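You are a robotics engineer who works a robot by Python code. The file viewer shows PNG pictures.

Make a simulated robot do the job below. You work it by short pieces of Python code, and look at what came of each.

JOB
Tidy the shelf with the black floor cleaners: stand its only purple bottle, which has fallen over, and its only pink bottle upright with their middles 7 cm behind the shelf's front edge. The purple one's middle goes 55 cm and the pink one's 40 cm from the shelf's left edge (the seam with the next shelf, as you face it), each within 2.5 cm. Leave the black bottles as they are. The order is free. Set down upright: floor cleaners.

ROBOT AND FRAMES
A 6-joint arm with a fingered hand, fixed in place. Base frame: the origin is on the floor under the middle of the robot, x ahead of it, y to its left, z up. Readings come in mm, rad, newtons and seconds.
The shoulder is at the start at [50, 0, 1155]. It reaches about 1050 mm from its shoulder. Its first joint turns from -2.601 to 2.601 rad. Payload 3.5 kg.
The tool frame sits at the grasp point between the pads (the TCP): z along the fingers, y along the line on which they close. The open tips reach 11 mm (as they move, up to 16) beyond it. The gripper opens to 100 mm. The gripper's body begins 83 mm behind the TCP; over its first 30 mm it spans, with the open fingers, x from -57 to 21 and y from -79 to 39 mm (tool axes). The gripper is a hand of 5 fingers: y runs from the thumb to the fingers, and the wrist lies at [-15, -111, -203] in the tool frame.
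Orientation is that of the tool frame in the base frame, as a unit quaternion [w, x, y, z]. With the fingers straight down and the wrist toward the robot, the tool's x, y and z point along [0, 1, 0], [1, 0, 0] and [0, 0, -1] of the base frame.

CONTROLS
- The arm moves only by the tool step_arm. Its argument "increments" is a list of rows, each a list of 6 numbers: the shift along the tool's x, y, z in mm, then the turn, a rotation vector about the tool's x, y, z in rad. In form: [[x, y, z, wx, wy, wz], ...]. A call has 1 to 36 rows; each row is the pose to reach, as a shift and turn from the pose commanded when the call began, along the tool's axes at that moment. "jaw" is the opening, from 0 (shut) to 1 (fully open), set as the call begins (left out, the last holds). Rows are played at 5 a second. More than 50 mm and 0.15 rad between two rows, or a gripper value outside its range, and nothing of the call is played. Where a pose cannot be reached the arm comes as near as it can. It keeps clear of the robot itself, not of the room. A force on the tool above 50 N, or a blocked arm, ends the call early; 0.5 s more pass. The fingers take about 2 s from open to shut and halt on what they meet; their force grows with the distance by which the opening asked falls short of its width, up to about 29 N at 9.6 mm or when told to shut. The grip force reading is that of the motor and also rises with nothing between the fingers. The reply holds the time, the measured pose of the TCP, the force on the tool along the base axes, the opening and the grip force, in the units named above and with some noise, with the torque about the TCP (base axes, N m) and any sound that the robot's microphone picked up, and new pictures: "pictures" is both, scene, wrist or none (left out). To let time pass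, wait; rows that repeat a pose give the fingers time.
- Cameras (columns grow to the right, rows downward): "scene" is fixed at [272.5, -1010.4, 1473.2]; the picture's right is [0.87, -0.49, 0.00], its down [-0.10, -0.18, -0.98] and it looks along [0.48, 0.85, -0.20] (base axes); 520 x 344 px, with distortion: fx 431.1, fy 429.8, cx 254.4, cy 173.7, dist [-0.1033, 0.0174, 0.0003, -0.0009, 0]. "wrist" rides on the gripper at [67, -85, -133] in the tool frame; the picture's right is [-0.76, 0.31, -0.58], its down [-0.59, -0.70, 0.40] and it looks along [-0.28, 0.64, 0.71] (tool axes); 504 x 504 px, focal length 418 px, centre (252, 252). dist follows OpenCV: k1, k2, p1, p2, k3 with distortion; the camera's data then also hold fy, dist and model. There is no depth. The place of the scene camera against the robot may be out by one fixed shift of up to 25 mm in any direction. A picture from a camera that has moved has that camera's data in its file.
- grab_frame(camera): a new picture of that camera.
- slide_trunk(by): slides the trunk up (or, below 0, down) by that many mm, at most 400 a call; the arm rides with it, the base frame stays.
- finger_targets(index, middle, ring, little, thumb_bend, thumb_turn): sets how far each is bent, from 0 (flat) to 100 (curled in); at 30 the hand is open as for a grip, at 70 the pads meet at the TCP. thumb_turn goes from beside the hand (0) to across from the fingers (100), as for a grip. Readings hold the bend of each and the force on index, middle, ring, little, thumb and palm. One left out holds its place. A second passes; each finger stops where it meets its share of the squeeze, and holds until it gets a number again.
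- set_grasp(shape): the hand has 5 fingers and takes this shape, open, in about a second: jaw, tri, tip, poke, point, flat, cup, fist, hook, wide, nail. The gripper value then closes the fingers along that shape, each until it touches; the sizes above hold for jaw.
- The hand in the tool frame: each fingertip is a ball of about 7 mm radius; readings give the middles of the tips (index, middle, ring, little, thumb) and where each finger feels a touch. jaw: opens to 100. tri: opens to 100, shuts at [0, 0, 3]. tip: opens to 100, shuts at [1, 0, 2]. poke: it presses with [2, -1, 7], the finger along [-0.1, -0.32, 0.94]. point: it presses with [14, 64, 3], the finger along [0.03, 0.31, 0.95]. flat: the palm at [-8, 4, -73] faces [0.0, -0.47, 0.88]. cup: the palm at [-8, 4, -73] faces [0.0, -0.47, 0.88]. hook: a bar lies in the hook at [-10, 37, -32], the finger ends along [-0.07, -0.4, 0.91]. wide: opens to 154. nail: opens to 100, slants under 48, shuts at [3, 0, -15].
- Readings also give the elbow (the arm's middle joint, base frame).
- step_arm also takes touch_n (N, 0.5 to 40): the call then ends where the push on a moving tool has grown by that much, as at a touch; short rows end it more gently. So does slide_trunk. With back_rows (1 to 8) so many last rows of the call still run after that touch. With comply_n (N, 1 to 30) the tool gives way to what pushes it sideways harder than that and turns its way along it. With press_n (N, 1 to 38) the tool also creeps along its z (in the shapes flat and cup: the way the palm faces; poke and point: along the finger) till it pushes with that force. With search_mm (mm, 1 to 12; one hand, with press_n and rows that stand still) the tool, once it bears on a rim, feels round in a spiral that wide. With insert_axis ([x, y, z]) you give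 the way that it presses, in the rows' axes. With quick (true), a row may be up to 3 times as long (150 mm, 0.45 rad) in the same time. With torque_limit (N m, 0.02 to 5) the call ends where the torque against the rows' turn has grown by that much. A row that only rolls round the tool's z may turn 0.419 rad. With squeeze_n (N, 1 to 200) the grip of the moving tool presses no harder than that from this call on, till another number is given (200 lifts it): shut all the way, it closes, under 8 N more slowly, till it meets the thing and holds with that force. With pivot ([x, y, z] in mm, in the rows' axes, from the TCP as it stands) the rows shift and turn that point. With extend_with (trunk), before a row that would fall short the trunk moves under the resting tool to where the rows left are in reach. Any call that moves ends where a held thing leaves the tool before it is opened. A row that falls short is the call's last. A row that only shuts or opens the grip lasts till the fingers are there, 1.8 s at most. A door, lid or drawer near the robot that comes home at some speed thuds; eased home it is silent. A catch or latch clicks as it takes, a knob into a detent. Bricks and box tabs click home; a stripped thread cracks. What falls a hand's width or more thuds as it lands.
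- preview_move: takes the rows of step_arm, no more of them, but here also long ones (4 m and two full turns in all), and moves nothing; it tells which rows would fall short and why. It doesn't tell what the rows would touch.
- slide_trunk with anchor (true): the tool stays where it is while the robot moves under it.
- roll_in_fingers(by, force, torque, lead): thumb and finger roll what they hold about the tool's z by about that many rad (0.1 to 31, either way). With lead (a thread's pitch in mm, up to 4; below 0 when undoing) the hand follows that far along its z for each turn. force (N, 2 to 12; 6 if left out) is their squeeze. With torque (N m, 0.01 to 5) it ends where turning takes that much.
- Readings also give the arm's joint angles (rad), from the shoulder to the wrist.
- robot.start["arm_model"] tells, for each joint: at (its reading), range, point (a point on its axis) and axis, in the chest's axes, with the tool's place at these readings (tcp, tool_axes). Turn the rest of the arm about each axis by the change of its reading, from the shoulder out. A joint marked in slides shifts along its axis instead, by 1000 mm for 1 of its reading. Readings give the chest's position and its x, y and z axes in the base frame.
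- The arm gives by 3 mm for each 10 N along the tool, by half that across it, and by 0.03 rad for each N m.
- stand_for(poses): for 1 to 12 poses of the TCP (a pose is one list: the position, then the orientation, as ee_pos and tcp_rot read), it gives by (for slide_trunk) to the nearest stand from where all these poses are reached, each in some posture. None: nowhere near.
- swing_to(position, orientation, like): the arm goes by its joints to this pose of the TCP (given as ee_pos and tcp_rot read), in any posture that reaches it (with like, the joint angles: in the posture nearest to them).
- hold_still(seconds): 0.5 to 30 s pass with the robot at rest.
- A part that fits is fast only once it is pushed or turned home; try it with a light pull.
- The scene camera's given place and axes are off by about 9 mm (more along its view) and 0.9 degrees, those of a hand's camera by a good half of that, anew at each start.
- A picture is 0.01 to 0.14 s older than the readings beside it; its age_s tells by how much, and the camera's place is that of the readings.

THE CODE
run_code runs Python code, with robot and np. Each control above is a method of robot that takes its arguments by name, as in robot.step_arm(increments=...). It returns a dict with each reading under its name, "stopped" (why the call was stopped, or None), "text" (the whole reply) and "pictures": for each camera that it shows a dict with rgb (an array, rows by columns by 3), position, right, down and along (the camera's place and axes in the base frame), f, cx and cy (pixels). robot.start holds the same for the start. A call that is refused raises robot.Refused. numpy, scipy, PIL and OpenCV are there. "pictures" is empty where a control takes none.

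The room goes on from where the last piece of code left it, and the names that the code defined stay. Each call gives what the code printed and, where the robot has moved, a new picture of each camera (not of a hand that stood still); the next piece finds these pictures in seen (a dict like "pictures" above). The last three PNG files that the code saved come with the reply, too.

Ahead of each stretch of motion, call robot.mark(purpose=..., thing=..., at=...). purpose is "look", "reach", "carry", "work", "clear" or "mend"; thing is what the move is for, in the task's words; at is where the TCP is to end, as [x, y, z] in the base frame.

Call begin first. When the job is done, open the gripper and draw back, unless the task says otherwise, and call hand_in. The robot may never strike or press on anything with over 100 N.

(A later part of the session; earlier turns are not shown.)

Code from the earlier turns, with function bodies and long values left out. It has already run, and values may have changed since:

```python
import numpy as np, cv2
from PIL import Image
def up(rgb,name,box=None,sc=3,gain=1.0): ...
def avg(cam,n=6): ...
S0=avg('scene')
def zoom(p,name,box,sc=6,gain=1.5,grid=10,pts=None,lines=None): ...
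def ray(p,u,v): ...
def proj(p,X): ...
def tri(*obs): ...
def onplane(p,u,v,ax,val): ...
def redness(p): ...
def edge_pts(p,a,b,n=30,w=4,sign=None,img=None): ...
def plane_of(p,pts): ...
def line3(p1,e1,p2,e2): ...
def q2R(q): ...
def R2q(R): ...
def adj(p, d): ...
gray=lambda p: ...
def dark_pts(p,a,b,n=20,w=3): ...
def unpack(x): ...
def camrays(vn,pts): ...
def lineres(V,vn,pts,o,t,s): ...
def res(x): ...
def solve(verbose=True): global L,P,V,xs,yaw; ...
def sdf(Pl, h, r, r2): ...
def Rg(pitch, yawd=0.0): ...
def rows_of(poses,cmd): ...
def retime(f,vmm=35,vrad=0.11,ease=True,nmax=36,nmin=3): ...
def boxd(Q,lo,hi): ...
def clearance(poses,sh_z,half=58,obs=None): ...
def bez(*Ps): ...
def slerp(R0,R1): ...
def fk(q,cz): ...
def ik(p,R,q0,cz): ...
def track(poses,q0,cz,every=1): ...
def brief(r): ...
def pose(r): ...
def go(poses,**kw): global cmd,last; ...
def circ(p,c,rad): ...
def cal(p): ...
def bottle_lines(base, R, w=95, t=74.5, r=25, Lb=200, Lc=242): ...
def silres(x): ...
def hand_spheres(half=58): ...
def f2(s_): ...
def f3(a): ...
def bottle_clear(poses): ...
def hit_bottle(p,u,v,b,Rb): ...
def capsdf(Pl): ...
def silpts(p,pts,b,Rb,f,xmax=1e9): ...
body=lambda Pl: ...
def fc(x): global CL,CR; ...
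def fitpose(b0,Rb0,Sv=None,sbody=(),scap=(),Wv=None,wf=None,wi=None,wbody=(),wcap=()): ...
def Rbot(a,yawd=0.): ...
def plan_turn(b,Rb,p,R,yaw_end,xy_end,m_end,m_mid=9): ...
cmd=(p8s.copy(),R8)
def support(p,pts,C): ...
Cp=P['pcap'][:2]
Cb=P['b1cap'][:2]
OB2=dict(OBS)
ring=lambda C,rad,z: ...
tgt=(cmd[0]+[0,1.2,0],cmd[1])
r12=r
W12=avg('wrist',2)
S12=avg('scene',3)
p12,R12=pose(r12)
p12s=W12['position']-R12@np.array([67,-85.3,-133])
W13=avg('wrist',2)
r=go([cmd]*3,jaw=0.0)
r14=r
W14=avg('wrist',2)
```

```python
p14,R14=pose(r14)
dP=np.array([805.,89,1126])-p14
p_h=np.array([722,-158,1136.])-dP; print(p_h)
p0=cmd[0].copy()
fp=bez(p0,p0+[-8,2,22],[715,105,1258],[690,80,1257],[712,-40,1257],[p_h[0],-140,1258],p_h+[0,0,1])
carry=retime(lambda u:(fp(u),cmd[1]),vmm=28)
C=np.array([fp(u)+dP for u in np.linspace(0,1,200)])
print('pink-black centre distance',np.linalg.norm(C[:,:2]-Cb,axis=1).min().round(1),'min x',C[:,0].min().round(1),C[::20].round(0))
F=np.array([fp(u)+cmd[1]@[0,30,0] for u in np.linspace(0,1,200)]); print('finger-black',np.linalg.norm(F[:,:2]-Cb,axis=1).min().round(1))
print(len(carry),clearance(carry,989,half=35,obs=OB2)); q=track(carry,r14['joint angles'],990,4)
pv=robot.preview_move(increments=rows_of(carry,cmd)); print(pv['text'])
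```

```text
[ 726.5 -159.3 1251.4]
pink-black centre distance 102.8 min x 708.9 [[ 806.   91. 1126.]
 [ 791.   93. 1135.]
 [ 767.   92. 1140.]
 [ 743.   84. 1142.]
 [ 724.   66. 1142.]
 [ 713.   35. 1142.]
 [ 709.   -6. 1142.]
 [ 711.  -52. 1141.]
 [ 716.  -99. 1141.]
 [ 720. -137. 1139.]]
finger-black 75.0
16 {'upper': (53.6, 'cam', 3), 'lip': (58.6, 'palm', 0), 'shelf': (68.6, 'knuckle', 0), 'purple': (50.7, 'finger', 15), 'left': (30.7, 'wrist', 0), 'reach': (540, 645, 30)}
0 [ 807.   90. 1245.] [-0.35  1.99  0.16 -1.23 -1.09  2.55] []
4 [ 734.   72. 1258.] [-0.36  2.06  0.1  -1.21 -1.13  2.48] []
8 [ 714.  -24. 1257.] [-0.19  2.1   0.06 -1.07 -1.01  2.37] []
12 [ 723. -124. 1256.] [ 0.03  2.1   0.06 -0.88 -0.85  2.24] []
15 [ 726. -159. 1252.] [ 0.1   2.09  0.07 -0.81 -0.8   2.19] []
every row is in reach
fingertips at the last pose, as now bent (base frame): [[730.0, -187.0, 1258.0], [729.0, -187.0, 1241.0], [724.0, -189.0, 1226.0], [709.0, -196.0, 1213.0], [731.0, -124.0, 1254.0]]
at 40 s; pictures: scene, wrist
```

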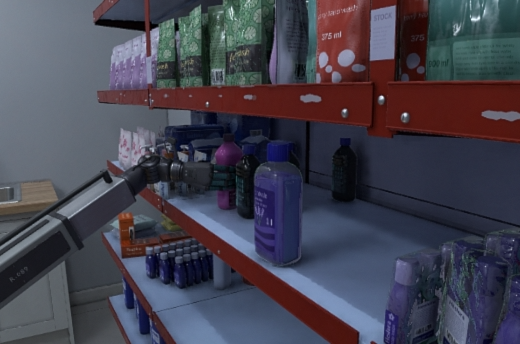

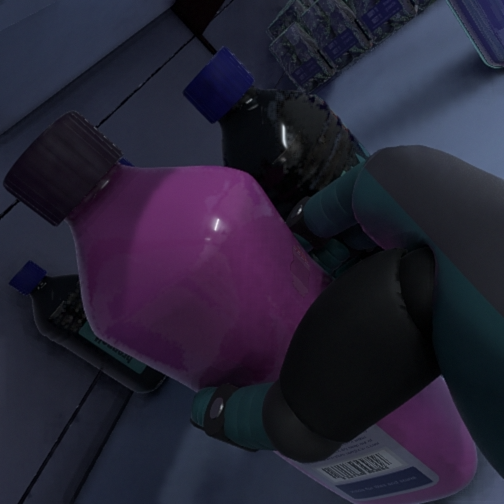

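```python
robot.mark(purpose='carry',thing='pink bottle',at=[726.5,-159.3,1241])
r=go(carry); r15=r; print(r['text'])
W15=avg('wrist',2); S15=avg('scene',3)
p15,R15=pose(r15); p15s=W15['position']-R15@np.array([67,-85.3,-133]); print(p15s)
Cn=p15s+dP
zoom(W15,'a.png',(0,0,504,504),sc=2.4,grid=20,gain=1.8,lines=[proj(cal(W15),ring(Cn,rr,z+Cn[2]-1126)) for rr,z in((38.5,1285),(16.5,1340),(16.5,1320))])
zoom(S15,'b.png',(170,120,320,275),sc=7,grid=10,lines=[proj(V['S'],ring(Cn,rr,z+Cn[2]-1126)) for rr,z in((38.5,1285),(16.5,1340),(33,1126))])
```

```text
{'stopped': None, 'clock': 44.1, 'ee_pos': [726.6, -160.1, 1253.4], 'tcp_rot': [0.0, 0.742, 0.001, 0.671], 'contact_force': [0.1, 0.8, -5.7], 'torque': [-0.03, -0.02, 0.0], 'finger_gap': 35.0, 'finger_force': 29.1, 'finger forces': [16.2, 10.2, 2.9, 1.6, 33.7, 0.0], 'joint angles': [0.106, 2.084, 0.0, 0.066, -0.81, -0.787, 2.194], 'chest position': [0.1, 0.4, 988.9]}
clock: 44.1
ee_pos: [726.6, -160.1, 1253.4]
tcp_rot: [0.0, 0.742, 0.001, 0.671]
contact_force: [0.1, 0.8, -5.7]
torque: [-0.03, -0.02, 0.0]
finger_gap: 35.0
finger_force: 29.1
shape: wide
bend: [56.0, 55.0, 55.0, 53.0, 52.0, 99.0]
finger forces: [16.2, 10.2, 2.9, 1.6, 33.7, 0.0]
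fingertips: [[4.5, 26.2, 2.5], [-12.1, 24.6, 3.8], [-28.0, 26.9, -0.5], [-42.8, 30.9, -12.1], [1.3, -36.7, 4.5]]
touch: [[6.1, 25.2, -16.1], [-12.3, 21.7, 3.0], [-28.3, 22.5, -0.3], [-44.4, 23.4, -25.8], [1.7, -31.9, 3.5]]
joint angles: [0.106, 2.084, 0.0, 0.066, -0.81, -0.787, 2.194]
elbow: [440.4, -41.7, 1209.6]
joints allow a turn about the tool's z of: [1.745, -0.873]
trunk travel left (down, up): [-485.0, 225.0]
chest position: [0.1, 0.4, 988.9]
chest axes: [[1.0, 0.0, 0.0004], [0.0, 1.0, -0.0004], [-0.0004, 0.0004, 1.0]]
[ 726.44027654 -161.62083521 1253.21957622]
at 44 s; pictures: scene, wrist, a.png, b.png
```

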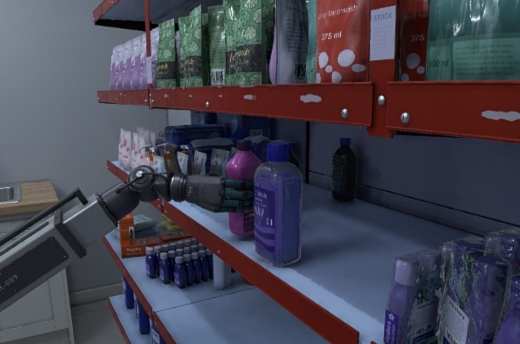

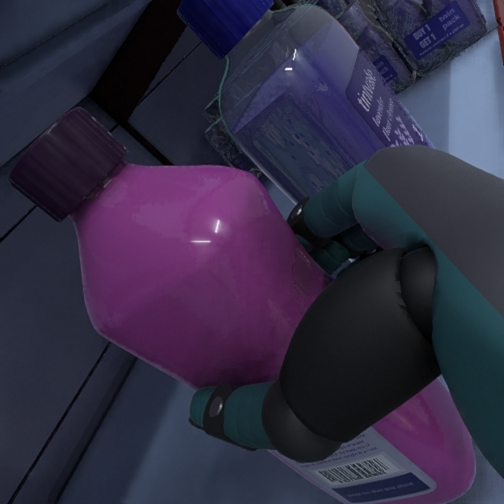

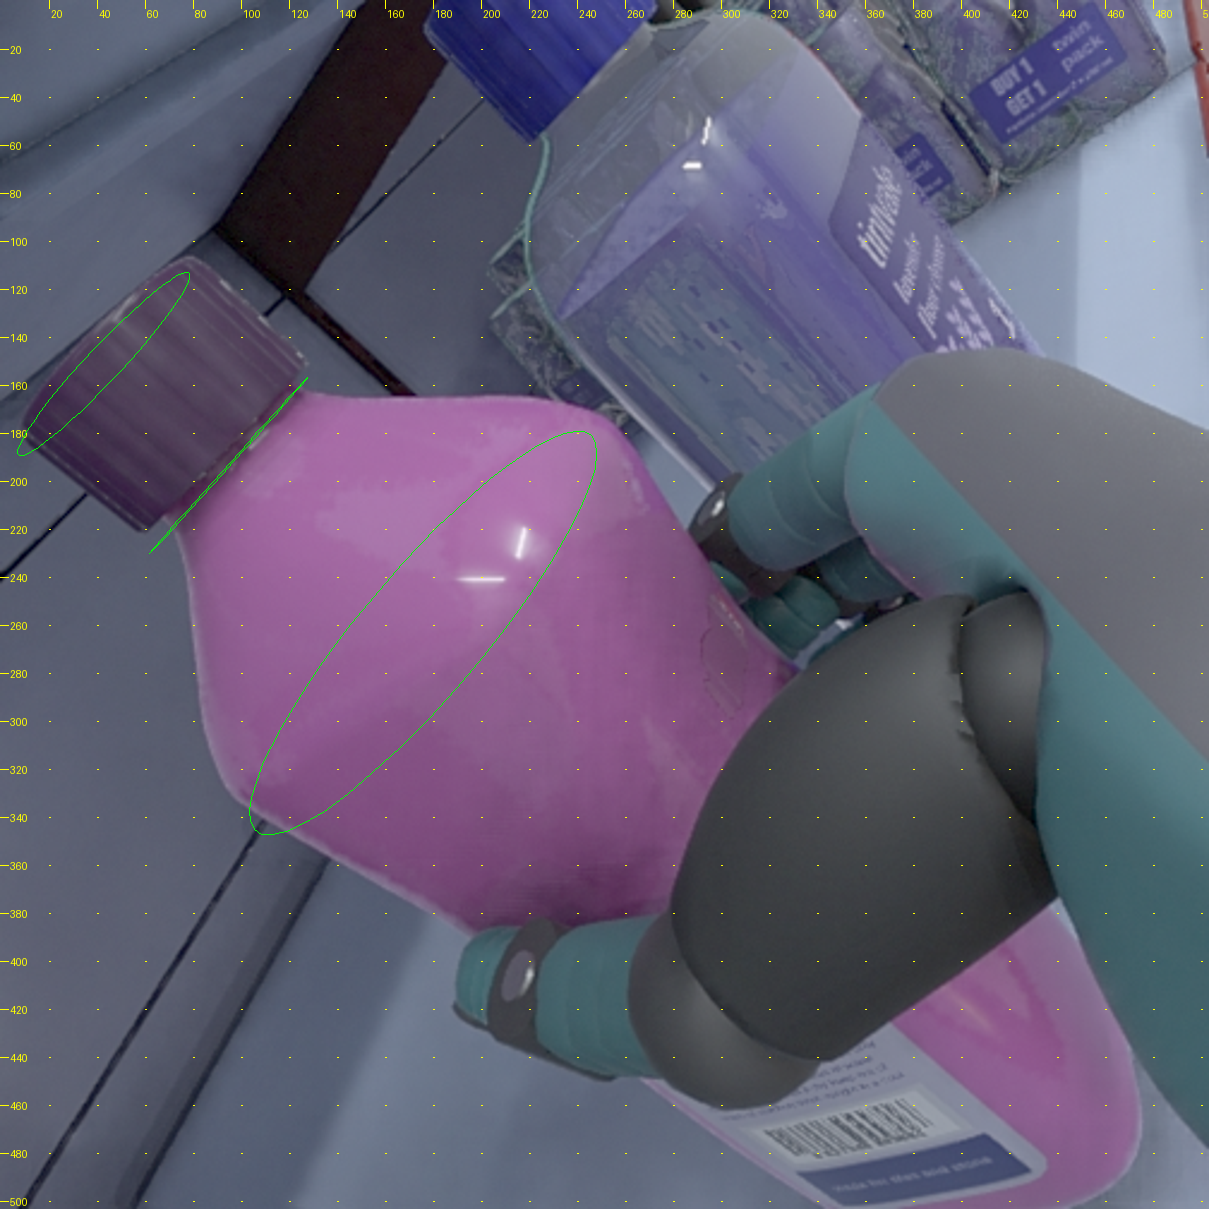

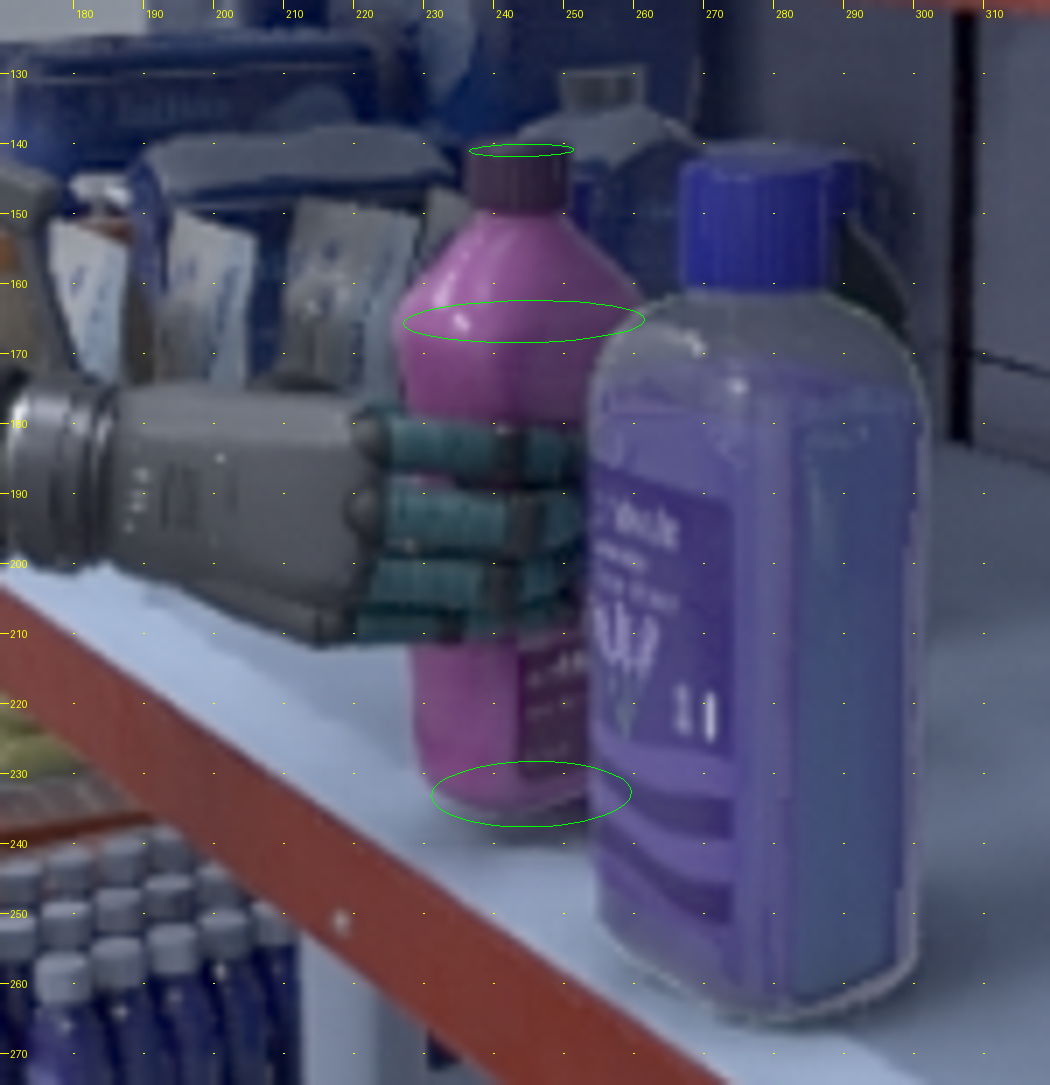

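```python
dn=[(cmd[0]+[0,0.2*k,-z],cmd[1]) for k,z in enumerate((4,8,10,12,14,16),1)]
r=go(dn,touch_n=4.5); r16=r; print(r['text'])
W16=avg('wrist',2); S16=avg('scene',3)
p16,R16=pose(r16); p16s=W16['position']-R16@np.array([67,-85.3,-133]); print(p16s)
Cn=p16s+dP
zoom(S16,'b.png',(170,120,320,275),sc=7,grid=10,lines=[proj(V['S'],ring(Cn,rr,z)) for rr,z in((38.5,1285),(16.5,1340),(33,1126))])
```

```text
{'stopped': "stopped in row 6: the force on the tool changed by as much as was asked; the commanded pose now lies on the row's line, as far along as the tool got", 'clock': 45.8, 'ee_pos': [727.3, -160.7, 1242.7], 'tcp_rot': [-0.001, 0.743, 0.0, 0.669], 'contact_force': [0.0, -0.3, -5.3], 'torque': [-0.02, -0.03, -0.02], 'finger_gap': 34.9, 'finger_force': 28.6, 'finger forces': [14.9, 10.3, 3.9, 1.4, 33.0, 0.0], 'joint angles': [0.105, 2.068, 0.0, 0.063, -0.817, -0.782, 2.206], 'chest position': [0.1, 0.4, 988.8]}
clock: 45.8
ee_pos: [727.3, -160.7, 1242.7]
tcp_rot: [-0.001, 0.743, 0.0, 0.669]
contact_force: [0.0, -0.3, -5.3]
torque: [-0.02, -0.03, -0.02]
finger_gap: 34.9
finger_force: 28.6
shape: wide
bend: [55.0, 55.0, 54.0, 50.0, 53.0, 100.0]
finger forces: [14.9, 10.3, 3.9, 1.4, 33.0, 0.0]
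fingertips: [[6.3, 25.5, 2.7], [-11.8, 26.8, 4.3], [-27.8, 28.4, -0.3], [-43.2, 33.4, -13.5], [0.4, -36.0, 4.2]]
touch: [[7.5, 25.0, -16.0], [-10.9, 21.2, 3.1], [-27.7, 23.6, -0.7], [-44.2, 25.7, -26.2], [-1.3, -32.8, 4.0]]
joint angles: [0.105, 2.068, 0.0, 0.063, -0.817, -0.782, 2.206]
elbow: [437.4, -39.9, 1202.6]
joints allow a turn about the tool's z of: [1.745, -0.873]
trunk travel left (down, up): [-485.0, 225.0]
chest position: [0.1, 0.4, 988.8]
chest axes: [[1.0, 0.0, 0.0004], [0.0, 1.0, -0.0004], [-0.0004, 0.0004, 1.0]]
stopped in row 6: the force on the tool changed by as much as was asked; the commanded pose now lies on the row's line, as far along as the tool got
[ 727.38196398 -160.21243354 1241.73811773]
at 46 s; pictures: scene, wrist, b.png
```

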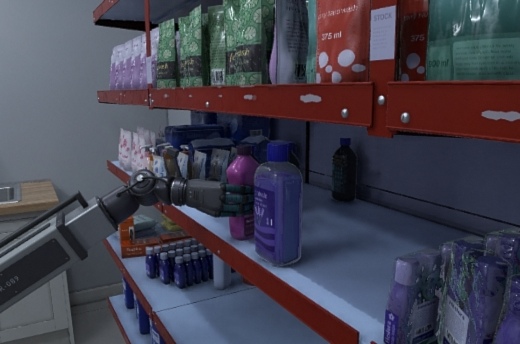

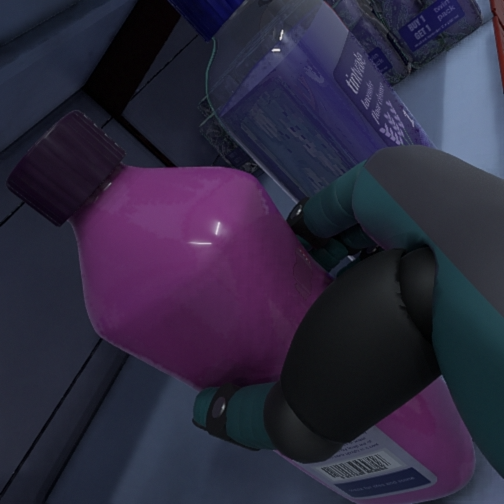

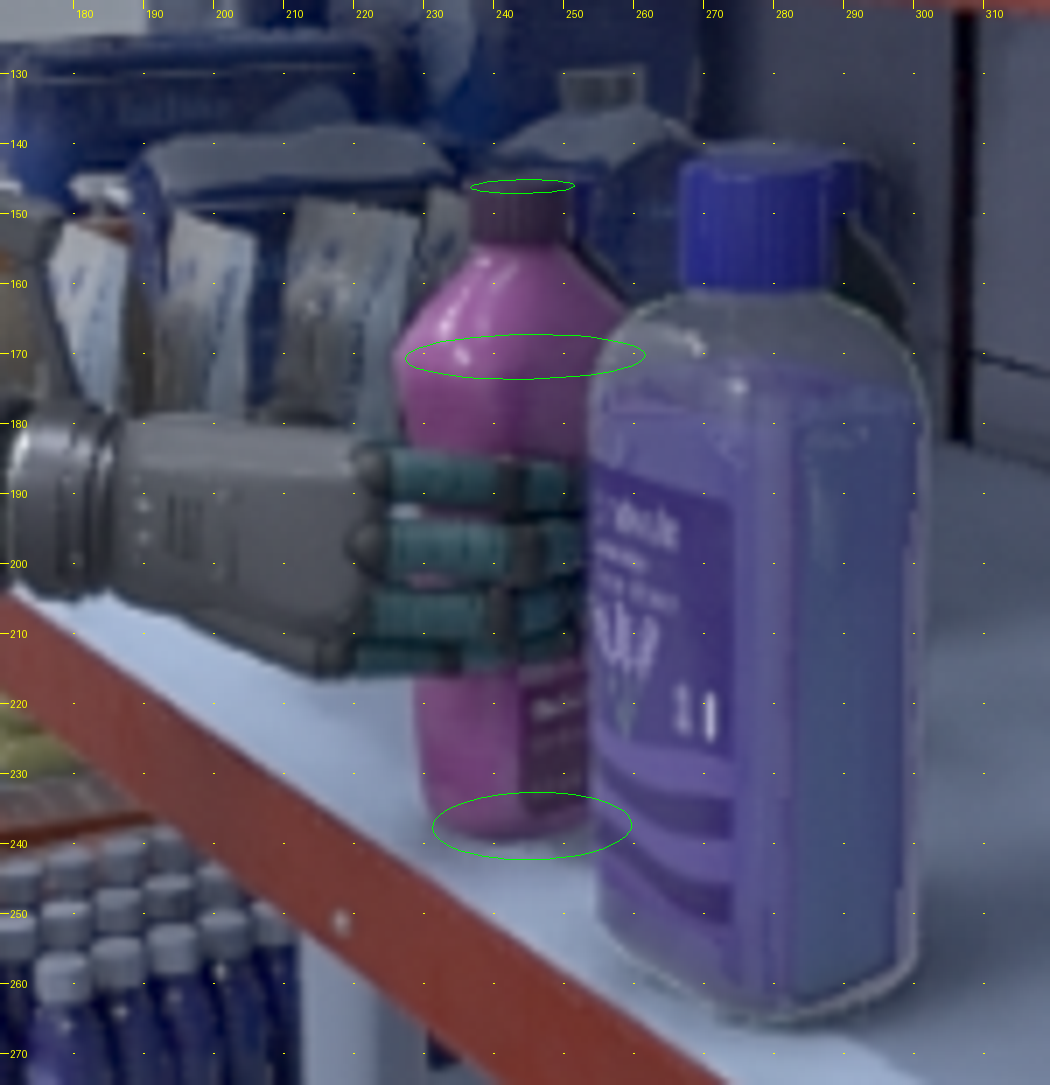

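```python
t=(cmd[0]+[0,0,-2.0],cmd[1])
r=go([t]*2); r17=r
print([l for l in r['text'].split('\n') if 'force' in l])
```

```text
{'stopped': None, 'clock': 46.3, 'ee_pos': [726.8, -159.7, 1242.0], 'tcp_rot': [-0.001, 0.743, 0.001, 0.669], 'contact_force': [1.2, -1.0, 1.9], 'torque': [-0.06, 0.0, 0.0], 'finger_gap': 34.9, 'finger_force': 29.0, 'finger forces': [15.4, 10.3, 3.9, 1.5, 32.9, 0.0], 'joint angles': [0.105, 2.066, 0.0, 0.061, -0.82, -0.78, 2.208], 'chest position': [-0.1, 0.4, 989.0]}
['contact_force: [1.2, -1.0, 1.9]', 'finger_force: 29.0', 'finger forces: [15.4, 10.3, 3.9, 1.5, 32.9, 0.0]']
at 46 s; pictures: scene, wrist
```

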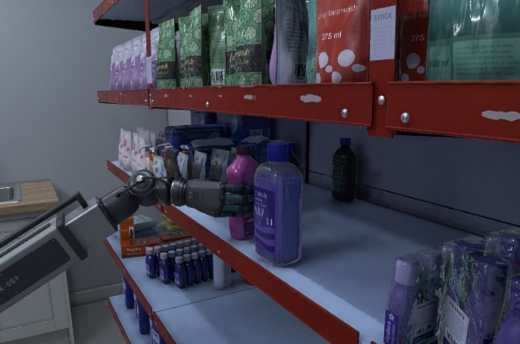

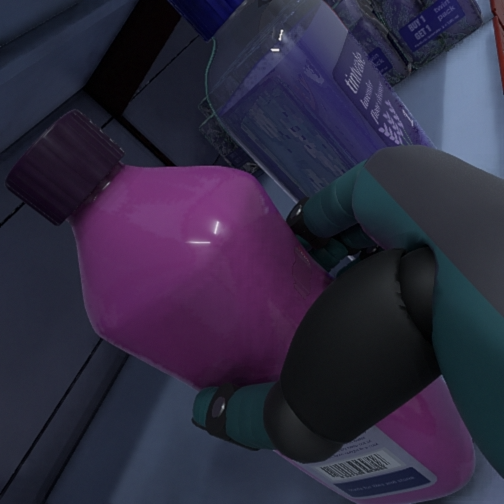

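```python
p_e=np.array([595,-160,1272.]); R_e=Rg(24,0)
fp=bez(cmd[0],[665,-160,1244],p_e); fr=slerp(cmd[1],R_e)
ret=retime(lambda u:(fp(u),fr(u**1.4)),vmm=24,vrad=0.08)
OB3=dict(OB2); OB3['pink']=([680,-190,1124],[764,-128,1340])
print(len(ret),clearance(ret,989,half=55,obs=OB3)); q=track(ret,r17['joint angles'],989,2)
pv=robot.preview_move(increments=rows_of(ret,cmd)); print(pv['text'])
if 'every row is in reach' in pv['text']:
    robot.mark(purpose='clear',thing='pink bottle',at=list(p_e))
    r=go([cmd]*2+ret,jaw=0.64); r18=r
    W18=avg('wrist',4); S18=avg('scene',5)
    zoom(S18,'b.png',(150,120,370,280),sc=6,grid=10)
    zoom(W18,'a.png',(0,0,504,504),sc=2.4,grid=20,gain=1.7)
```

```text
8 {'upper': (72.1, 'cam', 0), 'lip': (51.3, 'knuckle', 0), 'shelf': (64.7, 'finger', 0), 'purple': (29.4, 'finger', 0), 'left': (285.3, 'wrist', 0), 'pink': (1.7, 'finger', 0), 'reach': (500, 536, 45)}
0 [ 720. -161. 1241.] [ 0.11  2.08  0.06 -0.81 -0.79  2.19] []
2 [ 681. -160. 1246.] [ 0.11  2.15  0.03 -0.72 -0.88  2.05] []
4 [ 639. -160. 1257.] [ 0.13  2.24  0.02 -0.62 -1.03  1.89] []
6 [ 602. -160. 1269.] [ 0.14  2.33  0.02 -0.57 -1.19  1.74] []
7 [ 595. -160. 1272.] [ 0.14  2.35  0.02 -0.56 -1.22  1.72] []
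every row is in reach
fingertips at the last pose, as now bent (base frame): [[600.0, -186.0, 1275.0], [593.0, -185.0, 1260.0], [583.0, -187.0, 1246.0], [565.0, -192.0, 1238.0], [598.0, -123.0, 1270.0]]
{'stopped': None, 'clock': 51.8, 'ee_pos': [594.3, -160.7, 1271.1], 'tcp_rot': [0.001, 0.837, 0.001, 0.547], 'contact_force': [-0.2, -0.3, 0.1], 'torque': [0.02, 0.01, -0.05], 'finger_gap': 100.0, 'finger_force': 0.1, 'finger forces': [0.1, 0.0, 0.0, 0.1, 0.0, 0.0], 'joint angles': [0.14, 2.346, 0.0, 0.019, -0.557, -1.21, 1.719], 'chest position': [-0.8, 0.3, 989.1]}
at 52 s; pictures: scene, wrist, b.png, a.png
```

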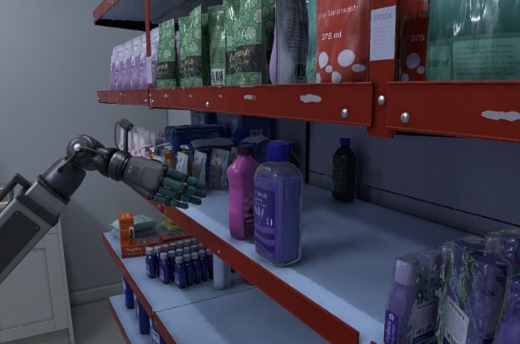

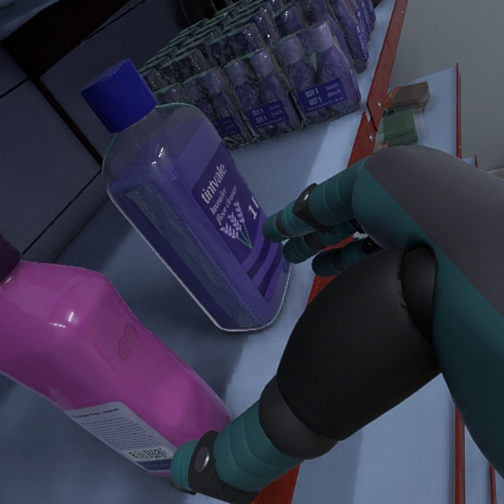

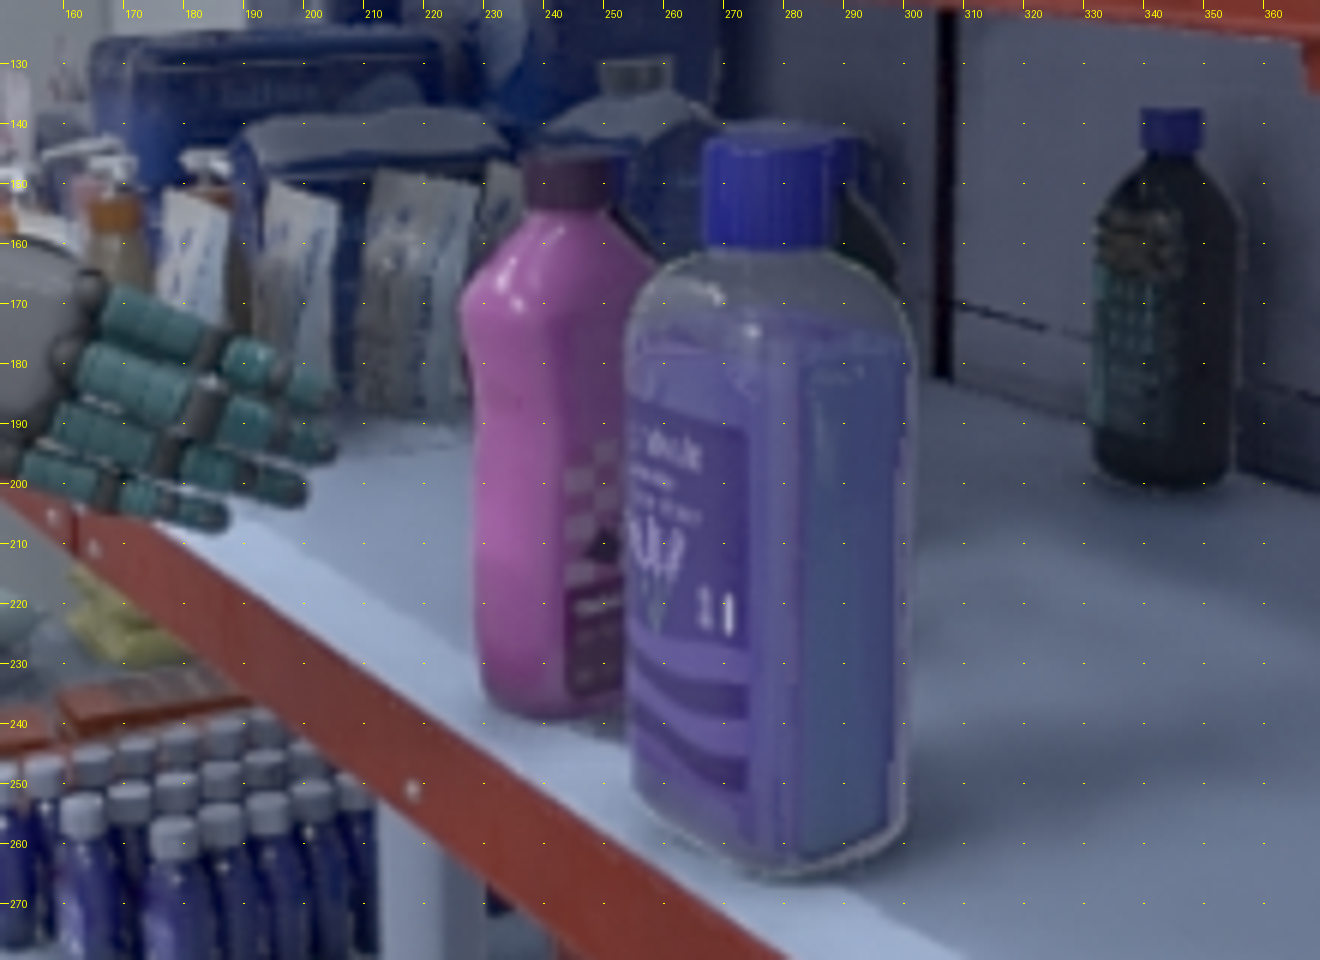

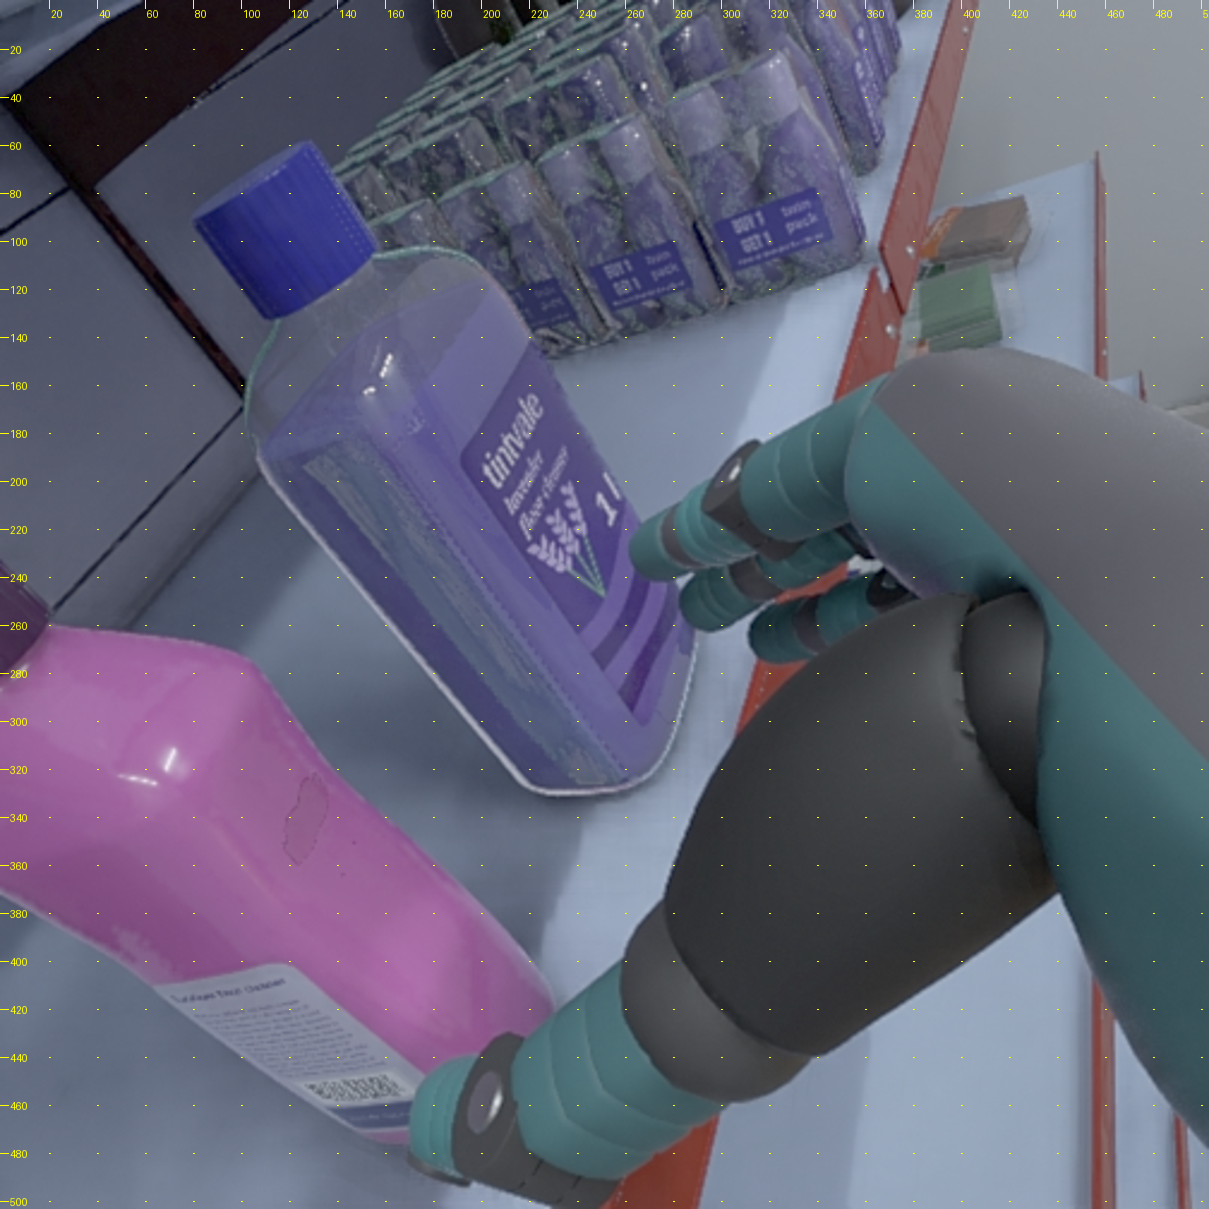

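```python
Wf=cal(W18); S=V['S']
pu,e=tri((S,277.6,151.5),(Wf,118.5,95.5)); print('purple cap',pu,e)
pk,e=tri((S,226,170),(S,226,170)) if False else tri((S,244,150),(cal(W16),65,167)); print('pink cap (held on shelf)',pk,e)
print('pink now, scene',onplane(S,244,150,1,pk[1])); support(Wf,[(104,274),(19,255),(2,372),(100,441),(200,387)],pk[:2])
seam=242; edge=651.5
for n,c in (('purple',pu),('pink',pk)): print(n,'from left seam',round(seam-c[1]),'behind the edge',round(c[0]-edge))
print('seam line on the shelf top',onplane(S,219,194.5,2,1127),onplane(S,226,193.3,2,1127))
d=np.abs(S18['rgb']/S18['rgb'].mean()-S0['rgb']/S0['rgb'].mean()).mean(2)
Image.fromarray(np.clip(d*500,0,255).astype(np.uint8)).resize((1300,860)).save('a.png')
zoom(S18,'b.png',(155,175,240,215),sc=15,grid=5,gain=1.2,lines=[proj(S,[[x,seam,1127] for x in (655,760,900)])])
```

```text
purple cap [ 717.1 -305.5 1345.5] [0.6, 0.6]
pink cap (held on shelf) [ 722.3 -158.7 1331.9] [0.5, 0.5]
pink now, scene [ 722.4 -158.7 1331.3]
  z 1281 offset 39.1 normal deg -120
  z 1320 offset 15.1 normal deg -114
  z 1282 offset 33.7 normal deg 77
  z 1203 offset 34.5 normal deg 77
  z 1163 offset 31.8 normal deg -118
purple from left seam 548 behind the edge 66
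pink from left seam 401 behind the edge 71
seam line on the shelf top [ 844.4  247.8 1127. ] [ 871.1  250.6 1127. ]
at 52 s; pictures: a.png, b.png
```

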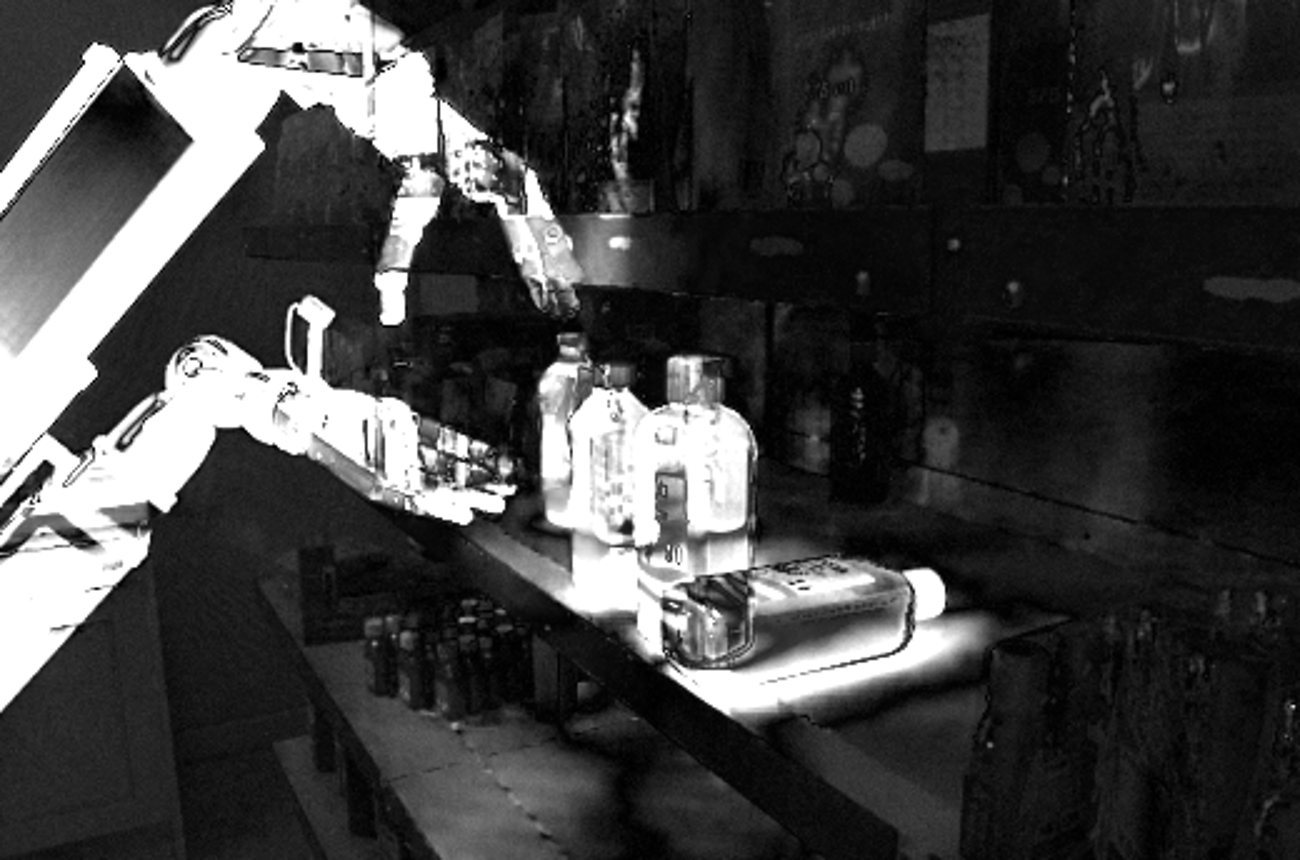

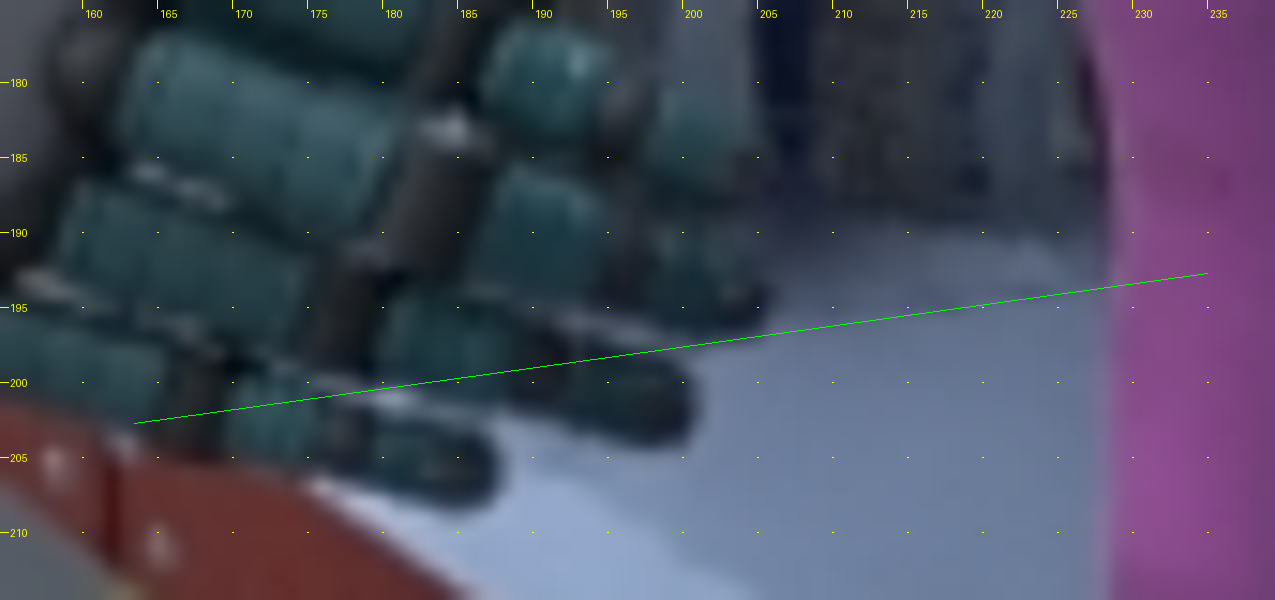

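Request:
hand_in()

```text
Handed in.
```

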